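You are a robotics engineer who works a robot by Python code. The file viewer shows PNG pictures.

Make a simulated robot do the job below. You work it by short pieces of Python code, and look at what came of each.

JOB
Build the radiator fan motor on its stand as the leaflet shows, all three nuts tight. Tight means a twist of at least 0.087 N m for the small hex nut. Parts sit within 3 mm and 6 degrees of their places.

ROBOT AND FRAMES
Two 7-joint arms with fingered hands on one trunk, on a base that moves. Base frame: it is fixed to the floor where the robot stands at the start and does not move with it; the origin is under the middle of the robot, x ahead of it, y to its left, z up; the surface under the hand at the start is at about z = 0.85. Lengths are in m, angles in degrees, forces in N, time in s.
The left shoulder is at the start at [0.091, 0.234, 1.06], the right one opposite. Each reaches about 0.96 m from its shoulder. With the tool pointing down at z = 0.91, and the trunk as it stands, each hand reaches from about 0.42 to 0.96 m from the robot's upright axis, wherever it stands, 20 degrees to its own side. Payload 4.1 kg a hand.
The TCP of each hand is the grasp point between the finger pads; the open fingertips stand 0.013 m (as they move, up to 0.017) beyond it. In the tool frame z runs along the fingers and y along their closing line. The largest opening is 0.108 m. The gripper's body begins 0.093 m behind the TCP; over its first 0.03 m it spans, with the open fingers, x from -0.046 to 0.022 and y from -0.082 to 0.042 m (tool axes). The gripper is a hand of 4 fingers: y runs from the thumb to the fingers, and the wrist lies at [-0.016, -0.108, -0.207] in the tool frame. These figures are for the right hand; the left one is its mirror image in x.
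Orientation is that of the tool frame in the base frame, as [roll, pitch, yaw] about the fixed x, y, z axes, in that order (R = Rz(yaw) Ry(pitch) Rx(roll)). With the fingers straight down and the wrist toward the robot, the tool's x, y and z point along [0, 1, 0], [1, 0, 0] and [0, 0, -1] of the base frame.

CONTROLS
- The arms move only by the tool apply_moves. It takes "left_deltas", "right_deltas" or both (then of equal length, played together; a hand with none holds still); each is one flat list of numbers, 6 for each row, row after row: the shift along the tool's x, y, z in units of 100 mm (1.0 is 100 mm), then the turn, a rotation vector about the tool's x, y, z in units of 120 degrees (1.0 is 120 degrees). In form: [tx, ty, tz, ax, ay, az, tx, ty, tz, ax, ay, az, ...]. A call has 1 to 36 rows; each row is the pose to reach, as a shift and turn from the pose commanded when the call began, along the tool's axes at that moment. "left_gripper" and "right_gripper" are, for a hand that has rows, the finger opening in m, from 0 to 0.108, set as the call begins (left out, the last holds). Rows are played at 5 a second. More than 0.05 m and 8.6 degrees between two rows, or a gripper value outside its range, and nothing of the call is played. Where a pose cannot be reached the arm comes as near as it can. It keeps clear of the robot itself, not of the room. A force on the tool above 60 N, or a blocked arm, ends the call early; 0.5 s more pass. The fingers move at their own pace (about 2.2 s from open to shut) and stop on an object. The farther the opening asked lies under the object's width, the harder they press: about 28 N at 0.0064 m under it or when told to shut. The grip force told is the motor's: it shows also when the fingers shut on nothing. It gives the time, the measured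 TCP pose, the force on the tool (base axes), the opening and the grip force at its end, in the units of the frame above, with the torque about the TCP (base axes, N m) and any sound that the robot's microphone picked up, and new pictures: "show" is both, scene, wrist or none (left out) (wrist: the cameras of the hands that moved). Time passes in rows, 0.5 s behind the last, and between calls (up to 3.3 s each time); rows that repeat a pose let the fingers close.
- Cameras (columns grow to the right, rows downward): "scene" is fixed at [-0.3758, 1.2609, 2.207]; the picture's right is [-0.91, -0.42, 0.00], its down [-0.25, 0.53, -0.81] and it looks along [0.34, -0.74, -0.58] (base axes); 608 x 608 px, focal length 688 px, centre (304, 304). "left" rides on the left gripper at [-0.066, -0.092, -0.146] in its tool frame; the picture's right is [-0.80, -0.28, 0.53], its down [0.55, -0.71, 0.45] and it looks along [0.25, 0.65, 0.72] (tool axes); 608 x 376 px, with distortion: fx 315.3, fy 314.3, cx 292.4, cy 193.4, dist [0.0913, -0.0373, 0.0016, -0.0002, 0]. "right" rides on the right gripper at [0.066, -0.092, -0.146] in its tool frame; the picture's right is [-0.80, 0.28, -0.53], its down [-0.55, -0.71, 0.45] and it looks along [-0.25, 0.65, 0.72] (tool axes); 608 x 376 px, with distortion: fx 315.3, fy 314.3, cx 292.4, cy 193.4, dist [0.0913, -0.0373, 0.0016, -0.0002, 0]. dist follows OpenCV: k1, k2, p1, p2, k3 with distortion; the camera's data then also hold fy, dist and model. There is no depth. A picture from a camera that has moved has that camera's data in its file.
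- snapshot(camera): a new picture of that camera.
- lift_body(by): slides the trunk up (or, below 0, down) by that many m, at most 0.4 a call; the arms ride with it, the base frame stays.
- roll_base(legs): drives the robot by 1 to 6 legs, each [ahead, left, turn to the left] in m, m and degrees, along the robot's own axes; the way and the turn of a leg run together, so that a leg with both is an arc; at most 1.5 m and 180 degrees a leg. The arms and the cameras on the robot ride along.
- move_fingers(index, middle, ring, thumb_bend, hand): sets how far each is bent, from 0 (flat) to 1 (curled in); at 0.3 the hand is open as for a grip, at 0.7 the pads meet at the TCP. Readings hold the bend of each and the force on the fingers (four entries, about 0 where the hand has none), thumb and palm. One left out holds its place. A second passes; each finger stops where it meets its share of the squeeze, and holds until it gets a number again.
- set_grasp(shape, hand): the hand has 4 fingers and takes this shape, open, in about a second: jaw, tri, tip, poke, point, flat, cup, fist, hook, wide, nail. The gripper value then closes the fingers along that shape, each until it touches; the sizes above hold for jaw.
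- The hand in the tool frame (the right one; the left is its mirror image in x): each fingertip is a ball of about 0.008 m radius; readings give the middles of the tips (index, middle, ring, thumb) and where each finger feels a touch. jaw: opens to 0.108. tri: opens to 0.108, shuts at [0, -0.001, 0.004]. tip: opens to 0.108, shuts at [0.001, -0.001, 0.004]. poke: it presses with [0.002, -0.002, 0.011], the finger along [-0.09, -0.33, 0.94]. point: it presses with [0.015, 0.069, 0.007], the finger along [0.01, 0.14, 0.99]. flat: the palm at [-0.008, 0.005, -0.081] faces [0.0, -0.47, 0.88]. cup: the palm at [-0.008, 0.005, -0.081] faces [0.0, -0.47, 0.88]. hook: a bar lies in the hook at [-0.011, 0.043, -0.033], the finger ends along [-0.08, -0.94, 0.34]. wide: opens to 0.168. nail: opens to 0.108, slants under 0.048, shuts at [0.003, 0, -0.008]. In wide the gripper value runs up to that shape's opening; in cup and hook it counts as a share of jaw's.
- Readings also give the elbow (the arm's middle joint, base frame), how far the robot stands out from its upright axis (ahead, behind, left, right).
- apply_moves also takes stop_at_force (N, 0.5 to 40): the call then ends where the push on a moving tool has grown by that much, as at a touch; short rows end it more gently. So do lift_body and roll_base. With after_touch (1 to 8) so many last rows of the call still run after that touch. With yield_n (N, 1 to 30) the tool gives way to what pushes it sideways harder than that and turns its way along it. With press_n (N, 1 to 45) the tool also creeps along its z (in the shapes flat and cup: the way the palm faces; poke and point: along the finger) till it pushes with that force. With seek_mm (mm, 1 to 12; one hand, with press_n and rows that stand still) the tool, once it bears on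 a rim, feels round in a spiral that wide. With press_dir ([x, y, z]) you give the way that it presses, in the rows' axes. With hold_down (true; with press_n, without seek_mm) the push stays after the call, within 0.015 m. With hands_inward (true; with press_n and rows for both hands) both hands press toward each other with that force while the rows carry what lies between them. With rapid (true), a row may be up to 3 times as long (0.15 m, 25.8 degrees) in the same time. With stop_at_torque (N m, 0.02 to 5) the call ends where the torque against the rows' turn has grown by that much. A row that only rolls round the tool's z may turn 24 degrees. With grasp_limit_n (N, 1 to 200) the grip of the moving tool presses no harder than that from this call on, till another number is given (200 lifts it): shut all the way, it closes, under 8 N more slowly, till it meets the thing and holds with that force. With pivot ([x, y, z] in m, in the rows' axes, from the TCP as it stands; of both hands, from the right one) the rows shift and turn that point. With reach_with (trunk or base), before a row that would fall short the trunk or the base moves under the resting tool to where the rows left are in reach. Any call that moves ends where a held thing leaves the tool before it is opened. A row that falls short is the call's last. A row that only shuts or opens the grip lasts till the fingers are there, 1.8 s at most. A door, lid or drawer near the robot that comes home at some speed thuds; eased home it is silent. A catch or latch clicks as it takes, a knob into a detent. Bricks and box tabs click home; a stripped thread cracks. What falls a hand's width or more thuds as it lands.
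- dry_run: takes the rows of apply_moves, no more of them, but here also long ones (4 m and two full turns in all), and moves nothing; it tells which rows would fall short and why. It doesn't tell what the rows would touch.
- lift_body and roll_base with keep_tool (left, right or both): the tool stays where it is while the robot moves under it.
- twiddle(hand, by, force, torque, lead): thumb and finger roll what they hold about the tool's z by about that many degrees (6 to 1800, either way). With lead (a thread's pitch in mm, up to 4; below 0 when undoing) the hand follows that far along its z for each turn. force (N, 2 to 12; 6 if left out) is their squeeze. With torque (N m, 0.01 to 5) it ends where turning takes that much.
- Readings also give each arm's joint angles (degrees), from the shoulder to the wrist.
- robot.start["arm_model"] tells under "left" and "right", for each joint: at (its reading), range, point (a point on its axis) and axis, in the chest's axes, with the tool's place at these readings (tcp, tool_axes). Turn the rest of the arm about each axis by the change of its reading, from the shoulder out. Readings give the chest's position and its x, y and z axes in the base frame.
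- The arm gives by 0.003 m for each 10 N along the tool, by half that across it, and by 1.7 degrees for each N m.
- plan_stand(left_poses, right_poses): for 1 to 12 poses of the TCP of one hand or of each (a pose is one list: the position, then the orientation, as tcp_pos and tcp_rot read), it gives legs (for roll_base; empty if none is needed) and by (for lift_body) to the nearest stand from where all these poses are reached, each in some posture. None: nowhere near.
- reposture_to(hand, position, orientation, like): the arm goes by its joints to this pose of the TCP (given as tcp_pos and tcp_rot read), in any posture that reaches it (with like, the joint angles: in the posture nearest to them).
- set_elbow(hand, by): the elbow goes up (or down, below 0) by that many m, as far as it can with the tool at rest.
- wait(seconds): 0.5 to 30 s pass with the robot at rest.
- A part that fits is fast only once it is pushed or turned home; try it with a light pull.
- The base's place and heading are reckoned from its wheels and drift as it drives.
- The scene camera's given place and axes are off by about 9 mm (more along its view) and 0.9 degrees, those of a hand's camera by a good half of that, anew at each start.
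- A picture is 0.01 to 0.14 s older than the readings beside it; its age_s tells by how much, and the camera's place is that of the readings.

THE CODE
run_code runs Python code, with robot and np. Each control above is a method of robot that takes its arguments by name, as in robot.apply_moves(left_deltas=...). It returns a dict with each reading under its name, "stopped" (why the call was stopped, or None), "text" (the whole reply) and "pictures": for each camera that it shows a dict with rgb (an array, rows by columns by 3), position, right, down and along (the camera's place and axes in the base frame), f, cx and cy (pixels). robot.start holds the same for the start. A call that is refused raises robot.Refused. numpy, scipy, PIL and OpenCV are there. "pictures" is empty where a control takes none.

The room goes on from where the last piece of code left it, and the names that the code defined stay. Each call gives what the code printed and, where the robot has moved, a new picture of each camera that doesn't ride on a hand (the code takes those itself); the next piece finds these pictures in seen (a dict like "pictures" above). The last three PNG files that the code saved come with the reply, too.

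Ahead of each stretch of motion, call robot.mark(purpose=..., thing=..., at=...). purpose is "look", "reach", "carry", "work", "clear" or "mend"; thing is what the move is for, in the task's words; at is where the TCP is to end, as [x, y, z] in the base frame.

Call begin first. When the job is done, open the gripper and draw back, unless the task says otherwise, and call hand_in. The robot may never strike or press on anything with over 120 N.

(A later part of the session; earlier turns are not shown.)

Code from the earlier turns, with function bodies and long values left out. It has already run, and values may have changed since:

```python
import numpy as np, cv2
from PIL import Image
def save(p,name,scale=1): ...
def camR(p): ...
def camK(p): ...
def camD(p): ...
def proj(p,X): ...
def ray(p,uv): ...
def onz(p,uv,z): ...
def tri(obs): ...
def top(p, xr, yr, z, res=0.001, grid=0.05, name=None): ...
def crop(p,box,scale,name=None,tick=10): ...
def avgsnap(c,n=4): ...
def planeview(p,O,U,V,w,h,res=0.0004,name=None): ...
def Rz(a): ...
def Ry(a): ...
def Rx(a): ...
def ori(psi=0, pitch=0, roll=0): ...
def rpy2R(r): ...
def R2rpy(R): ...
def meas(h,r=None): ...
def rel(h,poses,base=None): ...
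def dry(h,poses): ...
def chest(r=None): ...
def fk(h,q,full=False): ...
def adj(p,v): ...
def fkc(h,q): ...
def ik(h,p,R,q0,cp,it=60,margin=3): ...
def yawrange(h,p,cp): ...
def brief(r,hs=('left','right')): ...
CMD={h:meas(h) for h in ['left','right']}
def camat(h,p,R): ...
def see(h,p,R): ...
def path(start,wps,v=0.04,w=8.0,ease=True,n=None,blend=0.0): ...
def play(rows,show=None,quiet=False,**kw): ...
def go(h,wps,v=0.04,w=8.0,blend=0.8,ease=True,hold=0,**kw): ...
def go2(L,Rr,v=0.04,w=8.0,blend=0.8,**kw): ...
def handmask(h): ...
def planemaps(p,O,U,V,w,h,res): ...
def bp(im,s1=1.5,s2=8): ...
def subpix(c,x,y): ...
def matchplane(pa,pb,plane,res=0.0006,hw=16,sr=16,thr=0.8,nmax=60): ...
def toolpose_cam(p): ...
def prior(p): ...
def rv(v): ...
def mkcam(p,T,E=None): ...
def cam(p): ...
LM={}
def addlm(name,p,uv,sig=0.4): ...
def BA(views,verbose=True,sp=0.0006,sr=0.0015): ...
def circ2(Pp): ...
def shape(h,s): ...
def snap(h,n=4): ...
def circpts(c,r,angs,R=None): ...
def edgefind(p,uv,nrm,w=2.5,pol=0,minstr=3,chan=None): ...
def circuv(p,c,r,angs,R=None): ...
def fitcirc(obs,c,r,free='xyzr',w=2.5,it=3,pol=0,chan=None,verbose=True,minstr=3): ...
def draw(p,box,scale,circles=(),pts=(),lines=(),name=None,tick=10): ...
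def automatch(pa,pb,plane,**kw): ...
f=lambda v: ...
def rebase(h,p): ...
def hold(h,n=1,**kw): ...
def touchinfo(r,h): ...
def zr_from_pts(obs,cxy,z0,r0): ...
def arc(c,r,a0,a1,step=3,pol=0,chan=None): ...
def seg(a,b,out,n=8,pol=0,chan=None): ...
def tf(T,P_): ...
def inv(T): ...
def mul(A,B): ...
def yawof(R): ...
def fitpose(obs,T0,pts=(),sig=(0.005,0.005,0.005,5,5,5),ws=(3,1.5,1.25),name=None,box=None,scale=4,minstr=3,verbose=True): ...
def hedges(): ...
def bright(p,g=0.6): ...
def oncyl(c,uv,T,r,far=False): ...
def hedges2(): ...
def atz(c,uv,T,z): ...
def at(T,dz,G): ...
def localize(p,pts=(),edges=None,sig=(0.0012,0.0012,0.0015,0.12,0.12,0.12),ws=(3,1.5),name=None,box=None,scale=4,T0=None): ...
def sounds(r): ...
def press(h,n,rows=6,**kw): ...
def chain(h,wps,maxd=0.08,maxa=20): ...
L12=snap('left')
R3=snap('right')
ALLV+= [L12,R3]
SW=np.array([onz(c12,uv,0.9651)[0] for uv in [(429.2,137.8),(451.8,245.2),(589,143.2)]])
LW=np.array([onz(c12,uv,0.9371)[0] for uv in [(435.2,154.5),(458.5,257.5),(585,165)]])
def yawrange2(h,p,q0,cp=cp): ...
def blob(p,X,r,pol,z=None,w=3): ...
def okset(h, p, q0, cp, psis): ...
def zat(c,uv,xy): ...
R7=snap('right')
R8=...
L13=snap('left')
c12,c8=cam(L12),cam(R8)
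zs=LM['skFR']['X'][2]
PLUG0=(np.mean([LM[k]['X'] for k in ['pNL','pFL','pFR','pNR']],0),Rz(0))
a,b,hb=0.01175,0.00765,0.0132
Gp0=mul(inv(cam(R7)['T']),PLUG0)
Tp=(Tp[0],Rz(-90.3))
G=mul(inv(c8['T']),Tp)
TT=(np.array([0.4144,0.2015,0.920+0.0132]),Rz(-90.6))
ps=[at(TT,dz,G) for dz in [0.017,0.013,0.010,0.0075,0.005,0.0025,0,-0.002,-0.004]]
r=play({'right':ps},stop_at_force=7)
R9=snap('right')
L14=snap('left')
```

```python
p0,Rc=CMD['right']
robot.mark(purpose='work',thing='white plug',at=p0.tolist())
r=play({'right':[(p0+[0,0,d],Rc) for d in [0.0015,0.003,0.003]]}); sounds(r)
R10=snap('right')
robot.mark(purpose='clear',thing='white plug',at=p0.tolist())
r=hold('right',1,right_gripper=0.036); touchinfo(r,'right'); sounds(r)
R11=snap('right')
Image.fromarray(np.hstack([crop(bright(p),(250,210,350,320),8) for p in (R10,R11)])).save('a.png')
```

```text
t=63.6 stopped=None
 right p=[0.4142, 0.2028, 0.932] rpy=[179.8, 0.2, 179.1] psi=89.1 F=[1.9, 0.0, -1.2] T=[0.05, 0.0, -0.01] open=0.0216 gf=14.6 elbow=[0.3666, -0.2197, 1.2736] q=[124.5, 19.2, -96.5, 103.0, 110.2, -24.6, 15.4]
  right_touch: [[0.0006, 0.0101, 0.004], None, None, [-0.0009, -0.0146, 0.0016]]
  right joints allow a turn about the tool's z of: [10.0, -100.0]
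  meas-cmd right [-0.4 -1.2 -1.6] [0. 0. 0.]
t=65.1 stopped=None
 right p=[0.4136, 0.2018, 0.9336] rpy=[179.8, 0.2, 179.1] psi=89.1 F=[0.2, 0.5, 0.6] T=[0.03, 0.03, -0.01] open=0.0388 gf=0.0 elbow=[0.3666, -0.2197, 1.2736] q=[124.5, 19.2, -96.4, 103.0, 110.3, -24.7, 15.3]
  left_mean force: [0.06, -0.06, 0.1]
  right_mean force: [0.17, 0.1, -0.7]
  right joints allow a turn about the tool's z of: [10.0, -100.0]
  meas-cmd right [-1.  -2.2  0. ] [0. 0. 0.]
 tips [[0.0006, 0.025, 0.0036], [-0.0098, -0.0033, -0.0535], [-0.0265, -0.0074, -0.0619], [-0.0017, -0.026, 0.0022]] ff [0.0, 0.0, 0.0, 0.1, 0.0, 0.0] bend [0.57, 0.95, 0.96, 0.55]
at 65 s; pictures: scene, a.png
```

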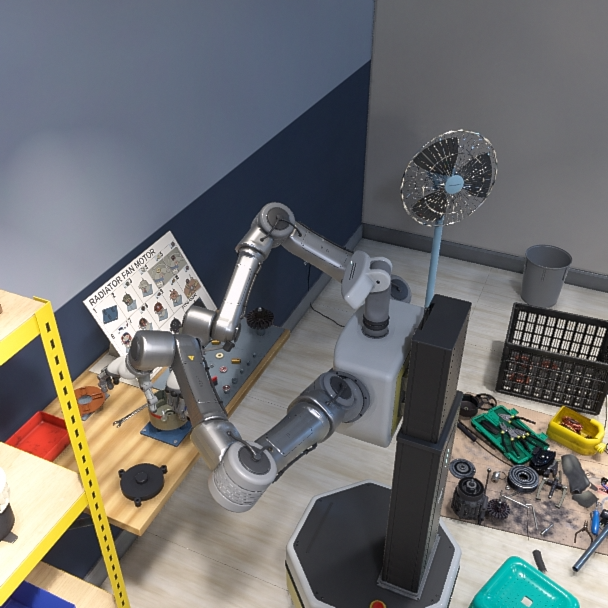

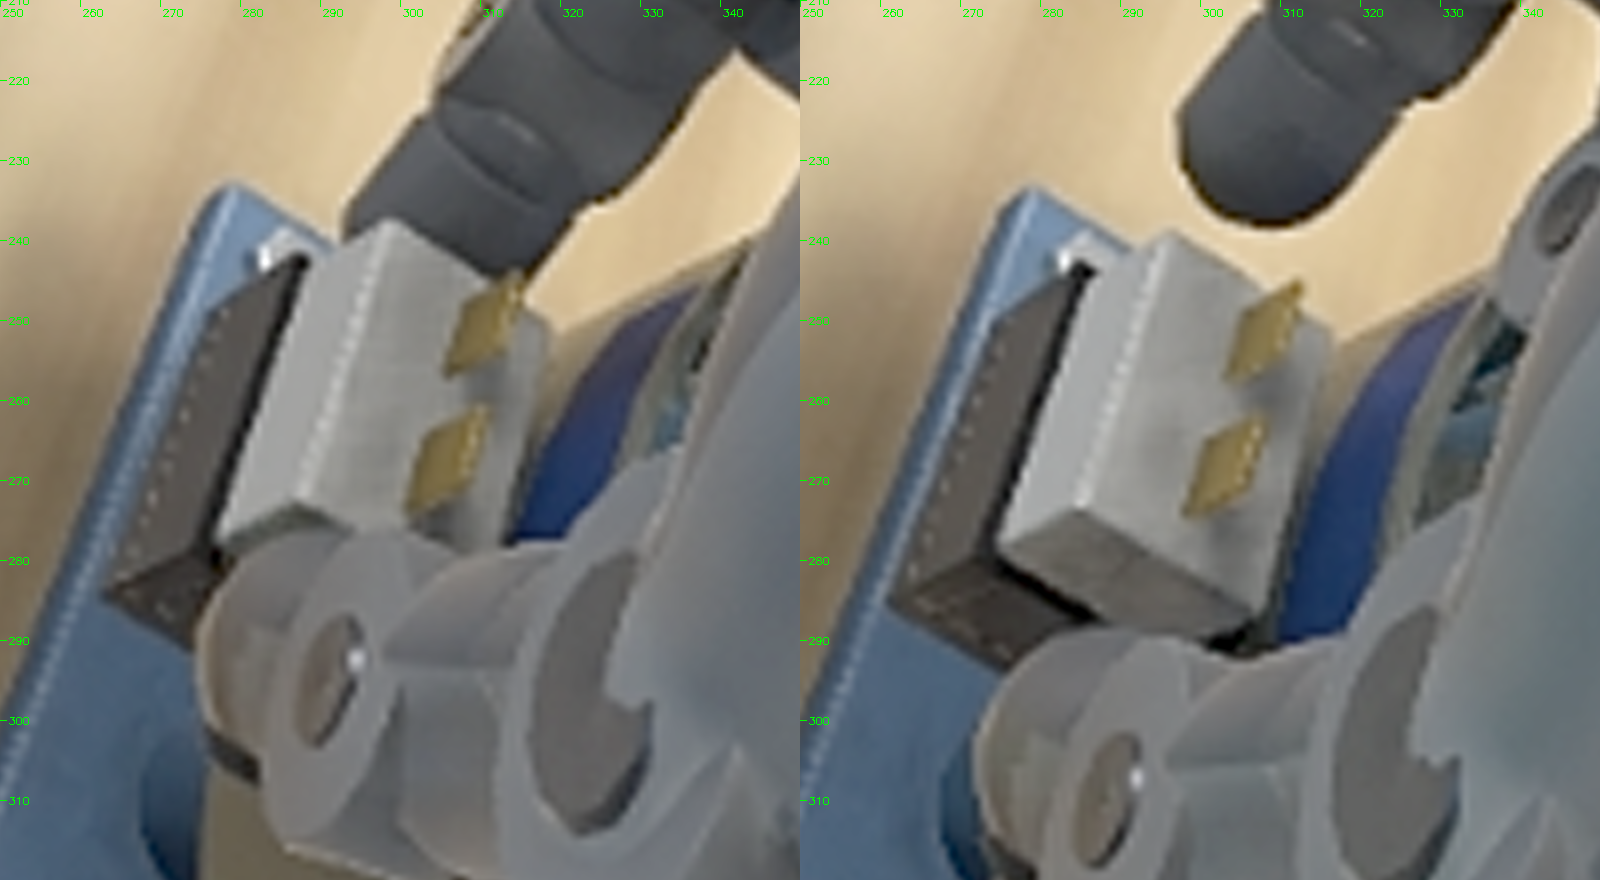

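```python
CMD['right']=meas('right'); p0,Rc=CMD['right']
W=LM['washer']['X'].copy()
robot.mark(purpose='reach',thing='washer',at=[W[0],W[1],0.86])
r=go('right',[(p0+[0,0,0.06],Rc),((0.44,0.03,0.99),ori(90)),((0.49,-0.095,0.955),ori(90))],v=0.04,blend=0.8)
r=shape('right','nail')
r=go('right',[((W[0]+0.002,W[1],0.895),ori(90))],v=0.012,right_gripper=0.031); touchinfo(r,'right')
R12=snap('right'); save(R12,'r.png',2)
L15=snap('left'); save(L15,'l.png',2)
```

```text
t=67.8 stopped=None
 right p=[0.4892, -0.0941, 0.9578] rpy=[-179.8, -0.3, -180.0] psi=90.0 F=[-0.4, -0.3, -0.3] T=[-0.03, -0.03, -0.01] open=0.0388 gf=0.1 elbow=[0.3386, -0.4987, 1.2317] q=[107.8, 59.5, -88.0, 118.5, 123.3, -43.3, -18.5]
  right joints allow a turn about the tool's z of: [20.0, -170.0]
  meas-cmd right [-0.8  0.9  2.8] [-0.2  0.3  0. ]
right nail 0.104 [[0.0003, 0.0581, 0.0038], [-0.01, -0.0046, -0.0504], [-0.0274, -0.0075, -0.0597], [-0.0063, -0.0598, 0.0024]] [0.31, 0.93, 0.95, 0.31]
t=70.6 stopped=None
 right p=[0.5008, -0.0969, 0.8956] rpy=[-179.7, -0.3, -180.0] psi=90.0 F=[-0.8, -0.2, -0.2] T=[0.02, 0.04, 0.01] open=0.0322 gf=0.1 elbow=[0.3536, -0.4947, 1.2002] q=[103.2, 57.2, -92.3, 118.5, 117.3, -38.2, -19.1]
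  right joints allow a turn about the tool's z of: [10.0, -170.0]
  meas-cmd right [-0.4  0.4  0.6] [-0.3  0.3  0. ]
 tips [[0.0006, 0.0218, -0.0082], [-0.0088, -0.004, -0.051], [-0.0274, -0.0075, -0.0597], [-0.0011, -0.0271, -0.0078]] ff [0.0, 0.1, 0.0, 0.0, 0.0, 0.0] bend [0.68, 0.93, 0.95, 0.27]
at 71 s; pictures: scene, r.png, l.png
```

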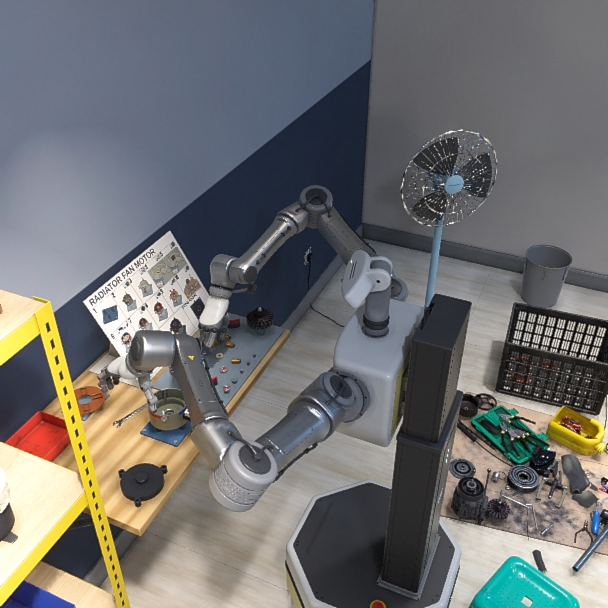

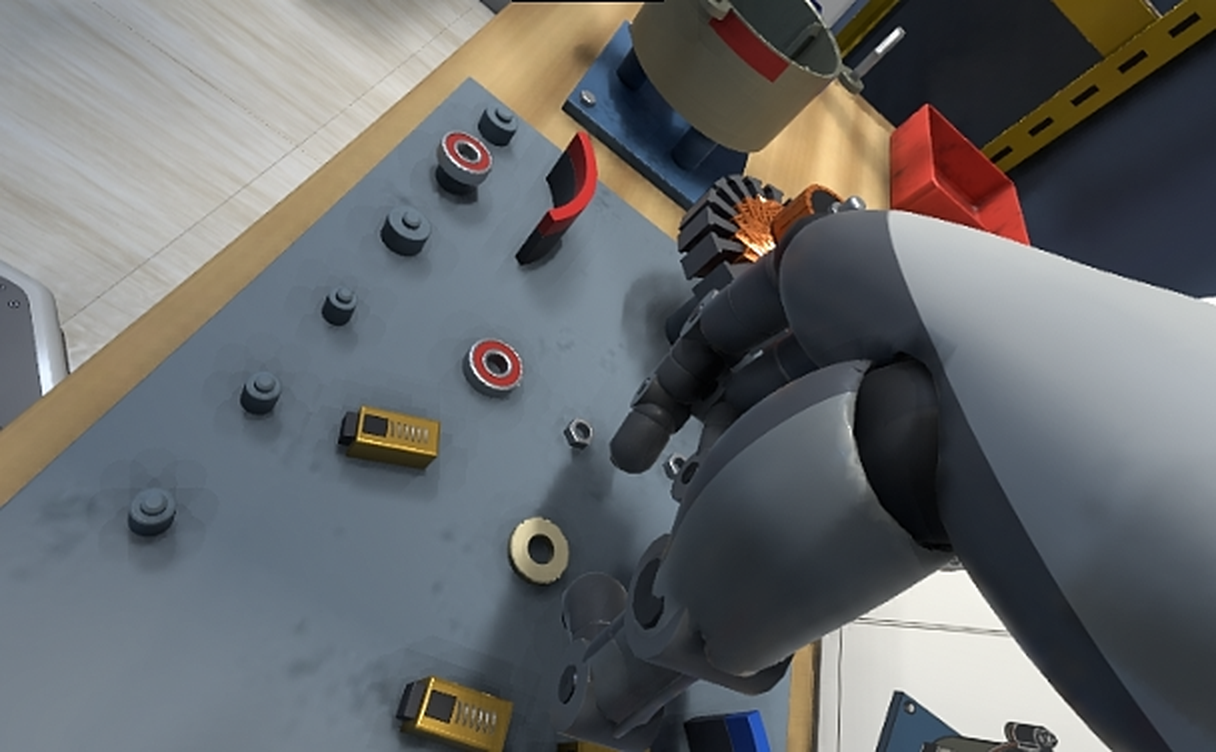

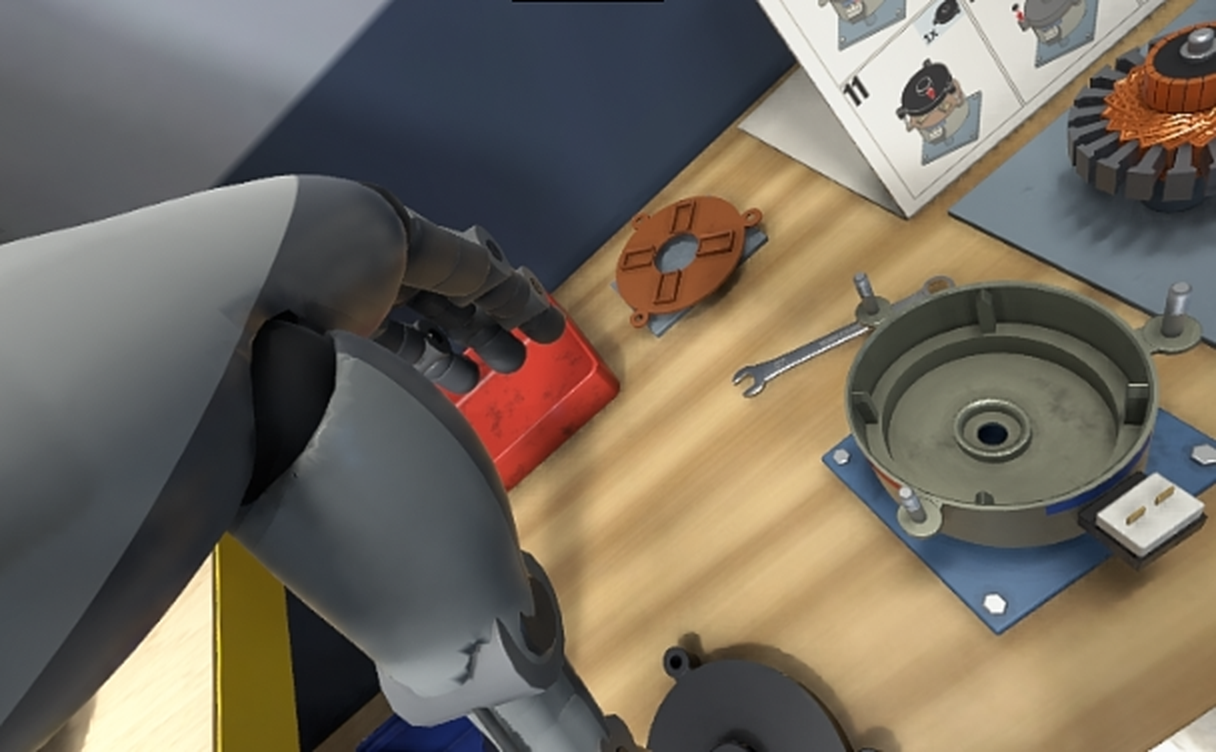

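```python
def hubs(p,lst):
    ct=mkcam(p,(np.zeros(3),np.eye(3)))
    for nm,uv,xx in lst:
        d=ray(ct,uv)[0]; print(nm,(ct['position']+d*(xx-ct['position'][0])/d[0]).round(3))
hubs(R12,[('idxPIP',(346,160),0.0105),('idxDIP',(320,195),0.009),('thMCP',(323,296),0.011),('thIP',(284,342),0.008),('midDIP',(343,236),-0.001)])
hubs(R11,[('tip thMCP',(324,305),0.011),('tip thIP',(289,310),0.008)])
ALLV.append(R12)
def ringfit(p,X,r_,pol,free='xyr',chan=None,w=3,angs=np.r_[0:360:10]):
    c=cam(p); x_=fitcirc([(c,angs)],X,r_,free=free,pol=pol,w=w,chan=chan); return proj(c,x_[:3])[0],x_
c=cam(R12)
u,xw=ringfit(R12,onz(c,(270,274),0.8604)[0],0.0105,0,chan=(-1,-0.5,1)); addlm('washer',R12,u)
addlm('brg2',R12,(233.2,76)); addlm('matNL',R12,(235.2,38.2)); addlm('bFR',R12,(294.2,48.3)); addlm('peg6',R12,(75.8,253),0.6)
draw(c,(220,160,340,320),7,[xw],name='a.png')
draw(c,(200,20,320,140),7,pts=[LM[k]['X'] for k in ['brg2','matNL','bFR']],name='b.png');
```

```text
idxPIP [ 0.01   0.05  -0.036]
idxDIP [ 0.009  0.037 -0.014]
thMCP [ 0.011 -0.039 -0.048]
thIP [ 0.008 -0.052 -0.022]
midDIP [-0.001  0.003 -0.033]
tip thMCP [ 0.011 -0.043 -0.05 ]
tip thIP [ 0.008 -0.037 -0.018]
circle [ 0.499  -0.0969  0.8604  0.0104] n [36] med 0.1
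at 71 s; pictures: a.png, b.png
```

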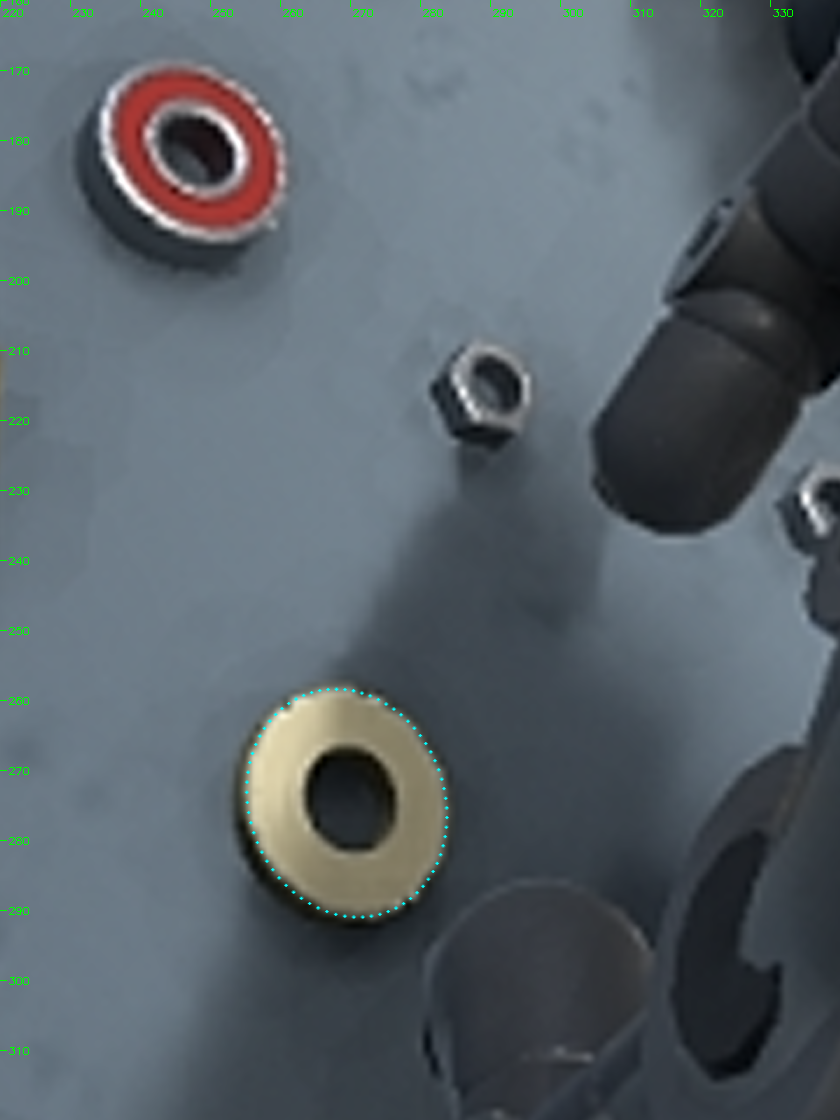

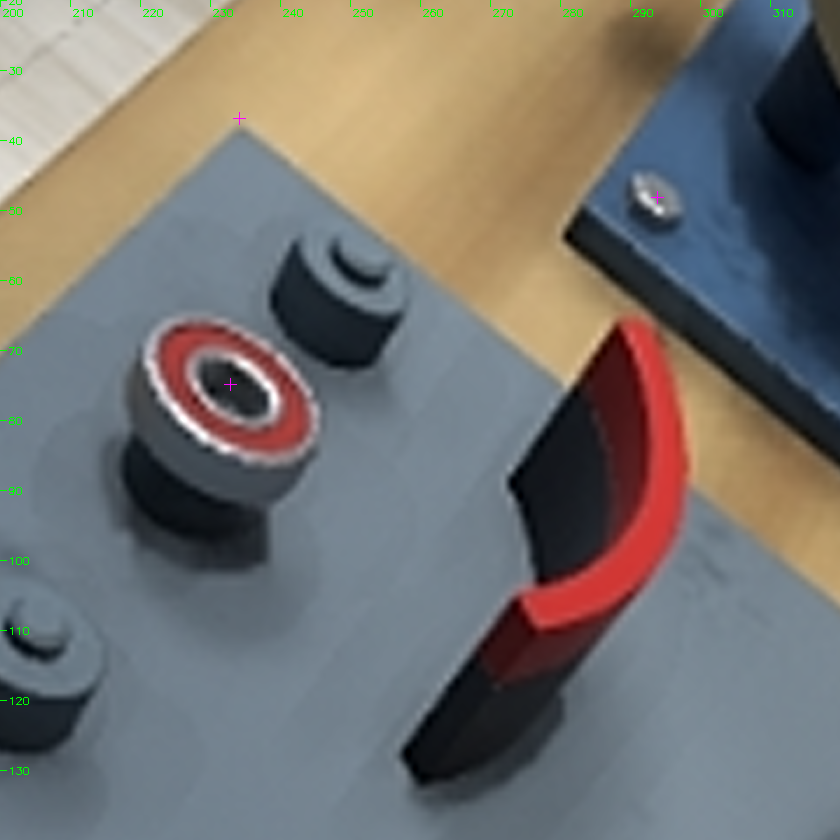

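```python
addlm('peg3',R12,(204.8,108.3),0.6); addlm('peg3',R3,(95.0,186.8),0.6)
BA(ALLV,verbose=False)
for n in ['washer','brg2','matNL','peg6','peg3']: t=LM[n]; print(n,t['X'].round(4),[np.round(proj(cam(p),t['X'])[0]-uv,1).tolist() for p,uv in t['obs']])
Image.fromarray(np.hstack([draw(cam(R12),(180,95,225,135),14,pts=[LM['peg3']['X']]),draw(cam(R3),(75,172,120,212),14,pts=[LM['peg3']['X']])])).save('a.png')
rebase('right',R12)
W=LM['washer']['X'].copy()
Rg=ori(90); pg=np.r_[W[:2],0.8615]+0.0025*Rg[:,1]
robot.mark(purpose='reach',thing='washer',at=pg.tolist())
r=go('right',[(pg+[0,0,0.012],Rg),(pg,Rg)],v=0.012,blend=0.5)
R13=snap('right'); draw(bright(cam(R13)),(240,190,360,350),6,[np.r_[W,0.0105]],name='b.png');
```

```text
washer [ 0.4992 -0.0971  0.8599] [[-0.0, -0.0], [0.0, -0.0], [0.0, 0.0]]
brg2 [0.4041 0.0309 0.8718] [[-0.1, 0.1], [-0.2, 0.0], [0.2, -0.2]]
matNL [0.3806 0.099  0.8559] [[0.1, -0.0], [0.1, 0.2], [-0.4, -0.1]]
peg6 [ 0.4033 -0.1394  0.8647] [[-0.1, -0.1], [0.2, -0.0], [-0.0, 0.2]]
peg3 [ 0.4034 -0.0147  0.8684] [[0.2, -0.1], [-0.2, 0.3]]
rebase right [0.5 0.4 0.7] [-0.25  0.24  0.03]
t=71.8 stopped=None
 right p=[0.4981, -0.0947, 0.8619] rpy=[179.9, 0.2, 180.0] psi=90.0 F=[-0.5, 0.5, -0.6] T=[-0.02, 0.03, -0.01] open=0.032 gf=0.1 elbow=[0.3633, -0.4887, 1.1895] q=[102.1, 55.8, -96.3, 119.9, 112.5, -33.3, -17.2]
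  right joints allow a turn about the tool's z of: [10.0, -180.0]
  meas-cmd right [-1.1 -0.1  0.4] [ 0.1 -0.2  0. ]
at 72 s; pictures: scene, a.png, b.png
```

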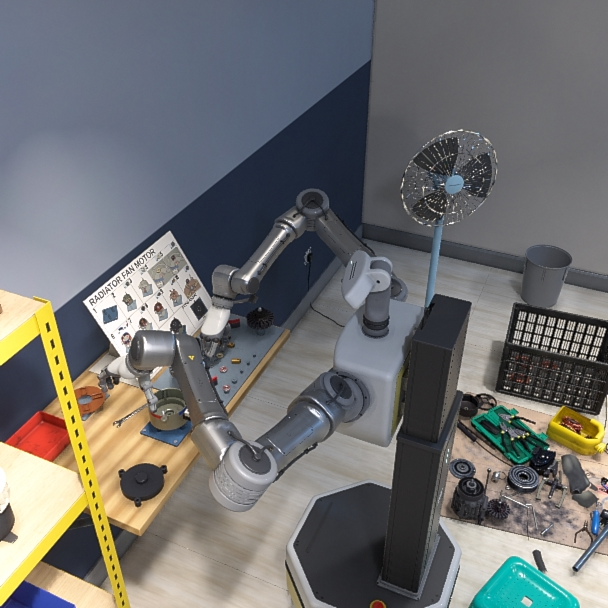

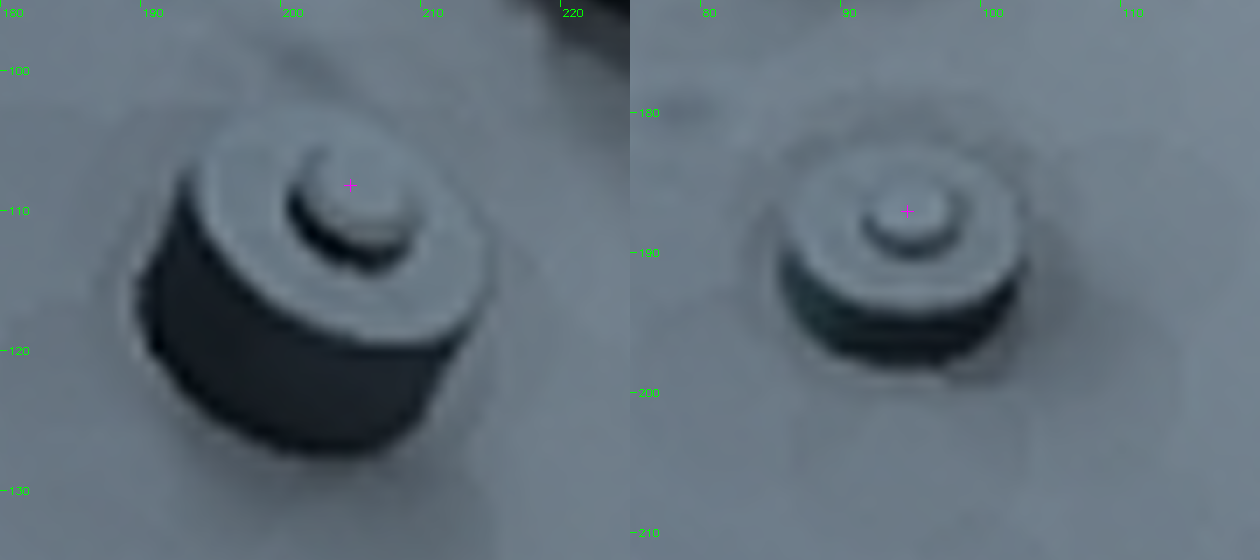

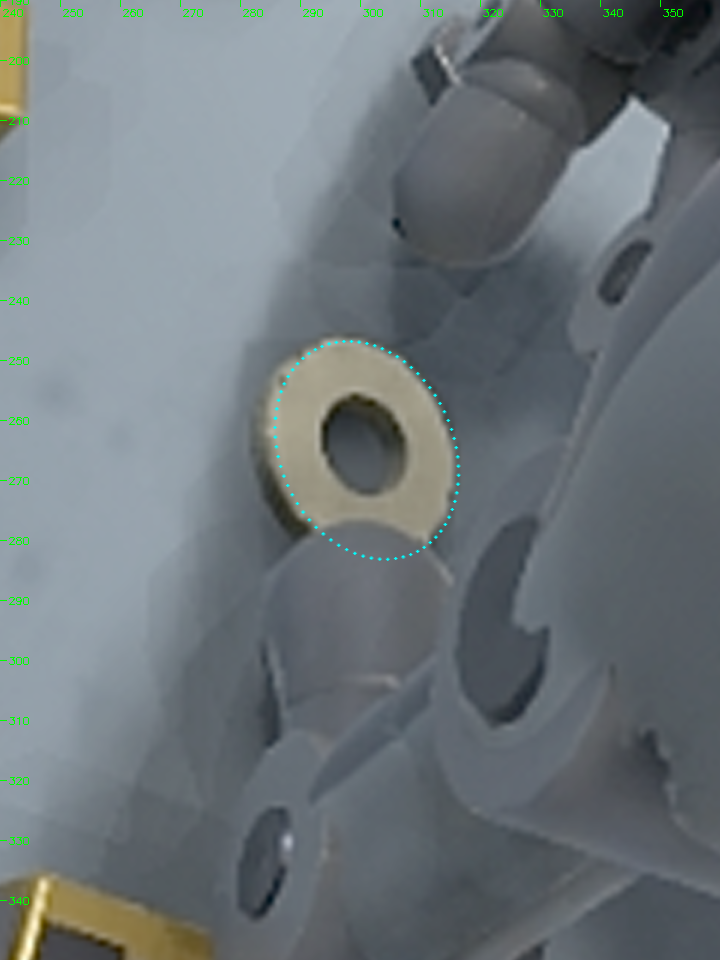

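```python
Rg=ori(55); pg=np.r_[W[:2],0.8605]+0.0025*Rg[:,1]+np.array([0.0005,0,0])
robot.mark(purpose='reach',thing='washer',at=pg.tolist())
Rm=ori(72)
r=go('right',[(np.r_[W[:2],0.867]+0.0025*Rm[:,1],Rm),(pg,Rg)],v=0.01,blend=0)
r=press('right',3,6); touchinfo(r,'right')
R14=snap('right')
r=press('right',3,8,right_gripper=0.0,grasp_limit_n=5); touchinfo(r,'right')
R15=snap('right')
Image.fromarray(np.hstack([crop(bright(p),(250,200,350,340),7) for p in (R14,R15)])).save('a.png')
```

```text
t=73.4 stopped=None
 right p=[0.5008, -0.0938, 0.8593] rpy=[180.0, 0.0, 144.8] psi=54.8 F=[-0.5, -1.0, 0.1] T=[0.01, 0.03, 0.01] open=0.032 gf=0.1 elbow=[0.3558, -0.4989, 1.1936] q=[102.5, 57.5, -105.2, 130.7, 56.8, -34.7, 59.2]
  right joints allow a turn about the tool's z of: [160.0, -10.0]
  meas-cmd right [-0.3  1.2 -1.2] [ 0.  -0.  -0.2]
  CMD reset to measured
t=74.8 stopped=None
 right p=[0.4997, -0.0944, 0.8569] rpy=[179.8, 0.1, 145.0] psi=55.0 F=[-0.4, 0.5, 3.7] T=[0.04, 0.0, 0.04] open=0.0317 gf=0.1 elbow=[0.3568, -0.5, 1.1885] q=[101.7, 57.4, -105.0, 130.6, 55.8, -34.8, 59.4]
  left_mean force: [-0.28, 0.17, -0.14]
  right_mean force: [0.38, 0.02, 1.07]
  right_touch: [[0.0049, 0.02, -0.0003], None, None, None]
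  right joints allow a turn about the tool's z of: [160.0, -10.0]
  meas-cmd right [0. 0. 0.] [0. 0. 0.]
 tips [[0.0007, 0.0212, -0.0074], [-0.0088, -0.004, -0.051], [-0.0274, -0.0075, -0.0597], [-0.0009, -0.0239, -0.0096]] ff [2.8, 0.1, 0.0, 0.1, 0.1, 0.1] bend [0.68, 0.93, 0.95, 0.3]
  CMD reset to measured
t=77.6 stopped=None
 right p=[0.5001, -0.0945, 0.8568] rpy=[179.9, 0.0, 144.8] psi=54.8 F=[0.3, 0.0, 3.7] T=[0.02, 0.01, 0.02] open=0.0131 gf=4.7 elbow=[0.3564, -0.5007, 1.1878] q=[101.8, 57.4, -105.1, 130.6, 56.0, -34.8, 59.3]
  left_mean force: [0.0, 0.02, 0.0]
  right_mean force: [0.5, -0.37, 3.12]
  right_touch: [[0.0009, 0.0118, -0.0015], None, None, [-0.0031, -0.0083, -0.0019]]
  right joints allow a turn about the tool's z of: [160.0, -10.0]
  meas-cmd right [0. 0. 0.] [0. 0. 0.]
 tips [[0.0019, 0.0157, -0.0082], [-0.009, -0.0031, -0.0615], [-0.0271, -0.005, -0.07], [0.0014, -0.015, -0.0089]] ff [6.7, 0.1, 0.0, 0.1, 5.5, 0.0] bend [0.72, 1.0, 1.0, 0.28]
at 78 s; pictures: scene, a.png
```

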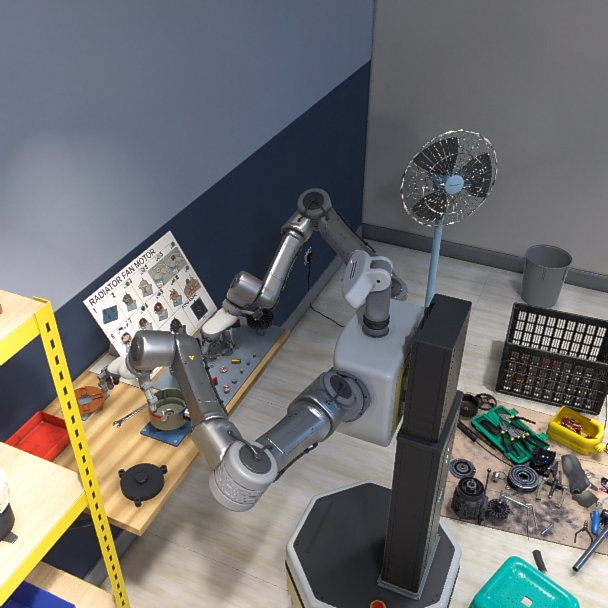

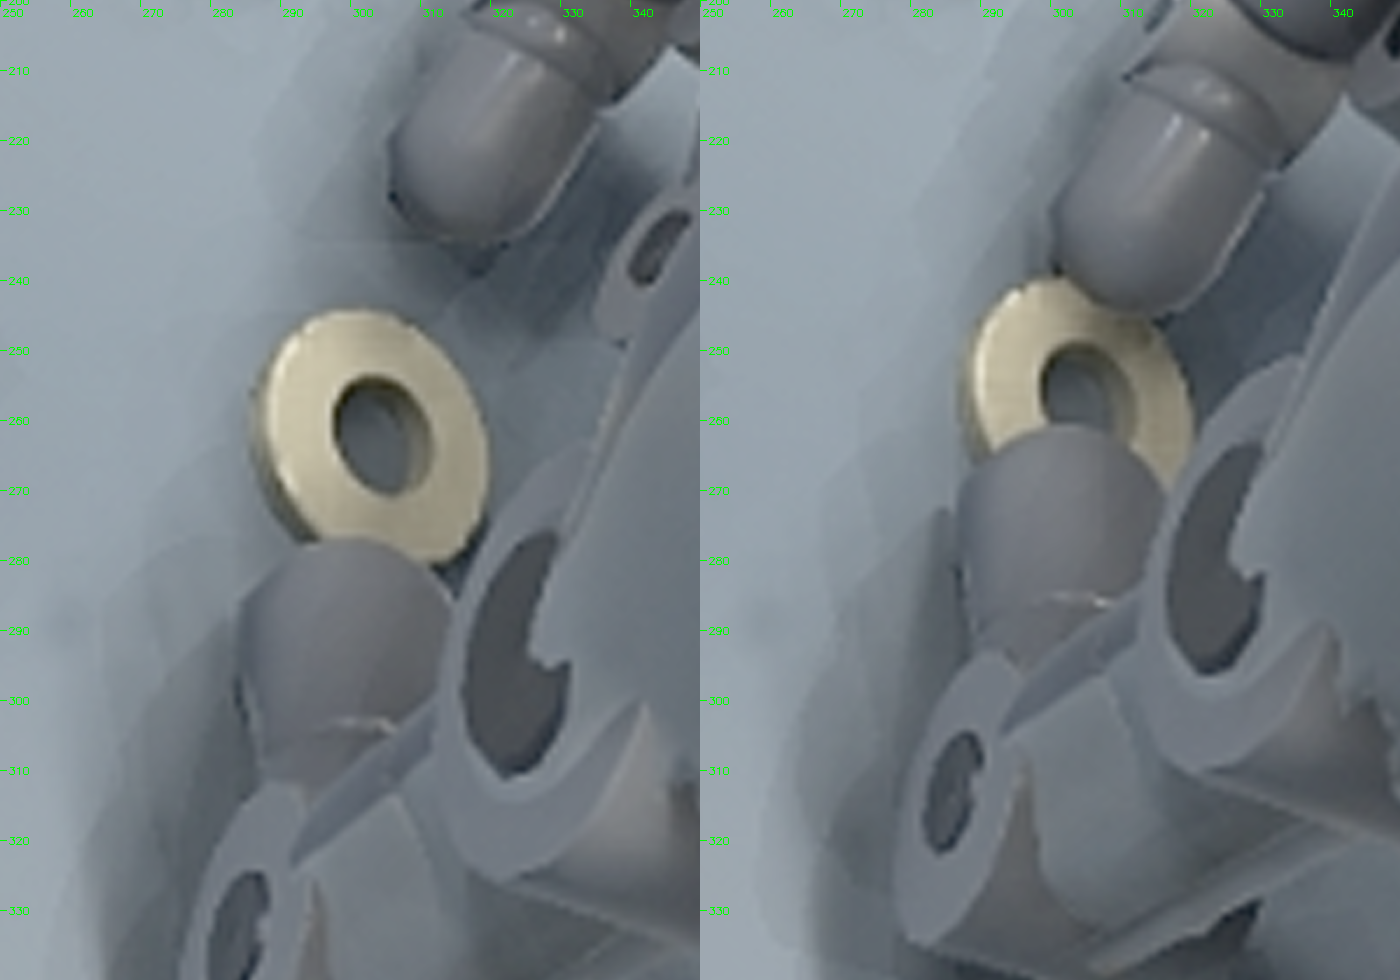

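```python
hubs(R15,[('thIP',(286,313),0.008),('thIP',(286,313),0.011)])
p0,Rc=CMD['right']; p0=p0-[0,0,0.0015]; CMD['right']=(p0,Rc)
PEG=LM['peg3']['X'].copy()
Rg=ori(135); ph=np.r_[PEG[:2],0.876]-0.0017*Rg[:,1]+0.0005*Rg[:,0]
robot.mark(purpose='carry',thing='washer (to a peg, for a narrower grip)',at=(ph-[0,0,0.011]).tolist())
ps=[(p0+[0,0,d],Rc) for d in (0.008,0.016,0.024,0.032)]
ps+=path(ps[-1],[(p0+[-0.005,0,0.045],ori(65)),(np.array([0.42,-0.04,0.905]),ori(120)),(ph+[0,0,0.015],Rg),(ph,Rg)],v=0.018,w=7.5,blend=0.7)
print(dry('right',ps)[:200])
r=play({'right':ps}); touchinfo(r,'right')
R16=snap('right'); save(R16,'r.png',2)
draw(bright(cam(R16)),(250,200,350,320),8,[np.r_[PEG,0.0035],np.r_[PEG[:2],0.865,0.008]],name='a.png');
```

```text
thIP [ 0.008 -0.039 -0.016]
thIP [ 0.011 -0.041 -0.022]
every row is in reach
right fingertips at the last pose, as now bent (base frame): [[0.392, -0.008, 0.885], [0.413, -0.013, 0.939], [0.427, -0.002, 0.946], [0.414, -0.028, 0.886]]
t=81.4 stopped=None
 right p=[0.4038, -0.0178, 0.8776] rpy=[180.0, 0.0, -134.9] psi=135.1 F=[0.7, 1.0, -0.2] T=[-0.01, -0.02, 0.0] open=0.0124 gf=5.3 elbow=[0.409, -0.4113, 1.1491] q=[96.9, 41.2, -78.6, 114.1, 130.2, -57.9, -53.6]
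  right_touch: [[-0.0024, 0.0111, -0.0002], None, None, [-0.0032, -0.009, -0.0006]]
  right joints allow a turn about the tool's z of: [40.0, -150.0]
  meas-cmd right [-0.5 -1.5  1.6] [0.  0.  0.1]
 tips [[0.0031, 0.0145, -0.0064], [-0.009, -0.0031, -0.0615], [-0.0271, -0.005, -0.07], [0.0014, -0.015, -0.0089]] ff [4.3, 0.1, 0.0, 0.0, 4.2, 0.1] bend [0.72, 1.0, 1.0, 0.29]
at 81 s; pictures: scene, r.png, a.png
```

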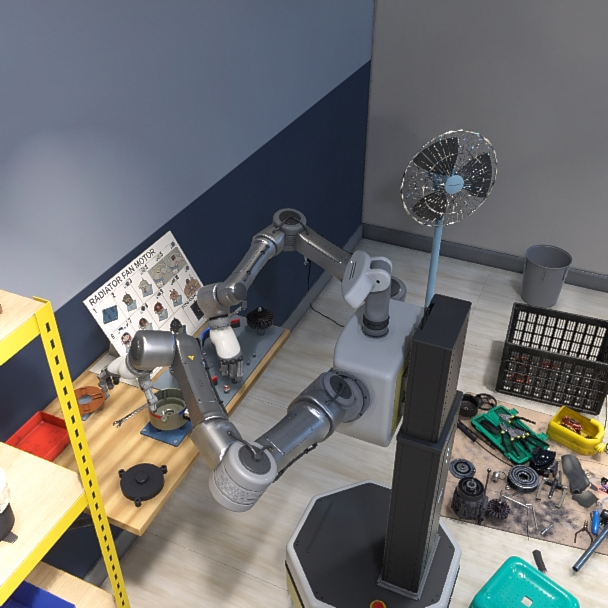

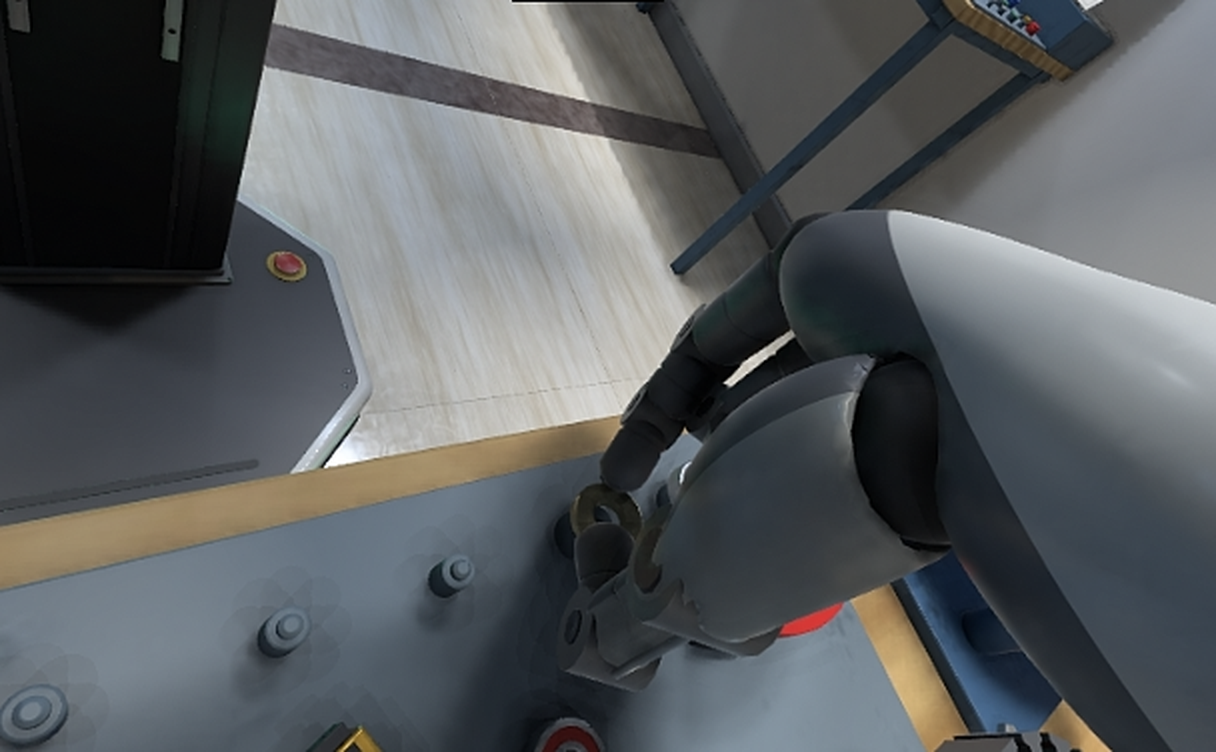

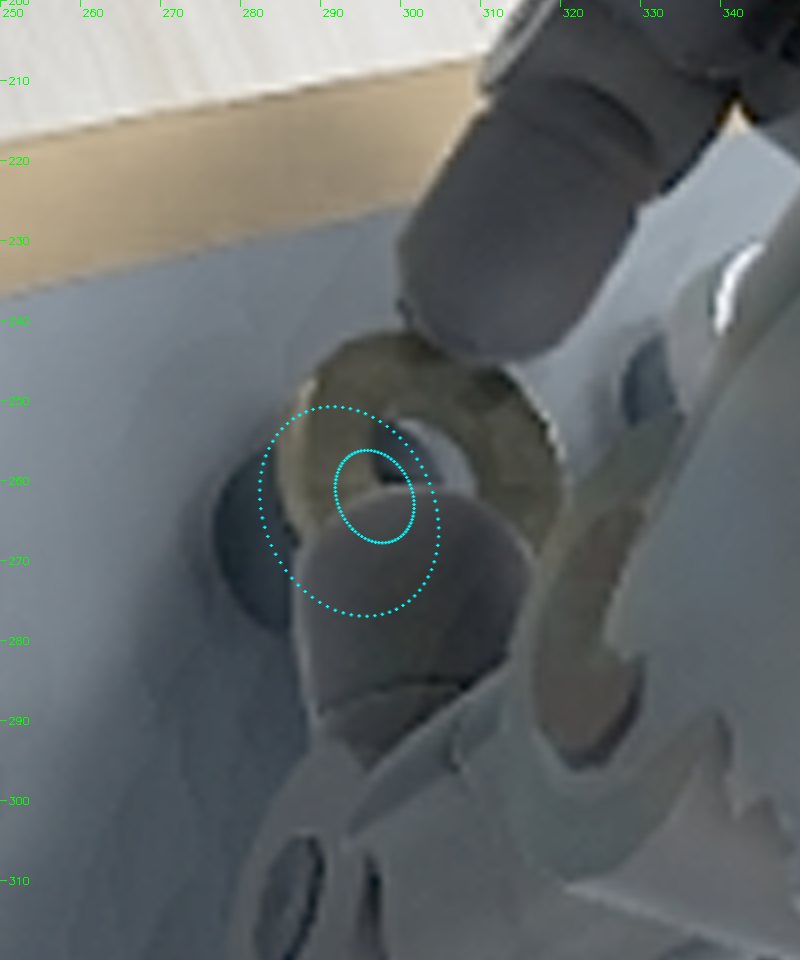

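```python
c=cam(R12); xh=fitcirc([(c,np.r_[0:360:15])],W,0.0045,free='xyr',pol=1,w=2)
def pegfit(p,X,w=2.5):
    c=cam(p); x_=fitcirc([(c,np.r_[0:360:12])],X,0.0045,free='xyr',pol=0,w=w,minstr=2); return proj(c,x_[:3])[0]
Image.fromarray(np.hstack([crop(bright(R16),(0,335,45,376),9),crop(bright(R16),(122,295,167,336),9),crop(bright(R16),(205,267,250,308),9)])).save('a.png')
Image.fromarray(np.hstack([crop(bright(R12),(55,235,100,276),9),crop(bright(R12),(110,175,155,216),9),crop(bright(R12),(150,130,195,171),9)])).save('b.png')
Image.fromarray(np.hstack([crop(bright(p,0.5),(275,230,330,290),12) for p in (R15,R16)])).save('c.png')
```

```text
circle [ 0.4993 -0.0969  0.8599  0.0049] n [24] med 0.04
at 81 s; pictures: a.png, b.png, c.png
```

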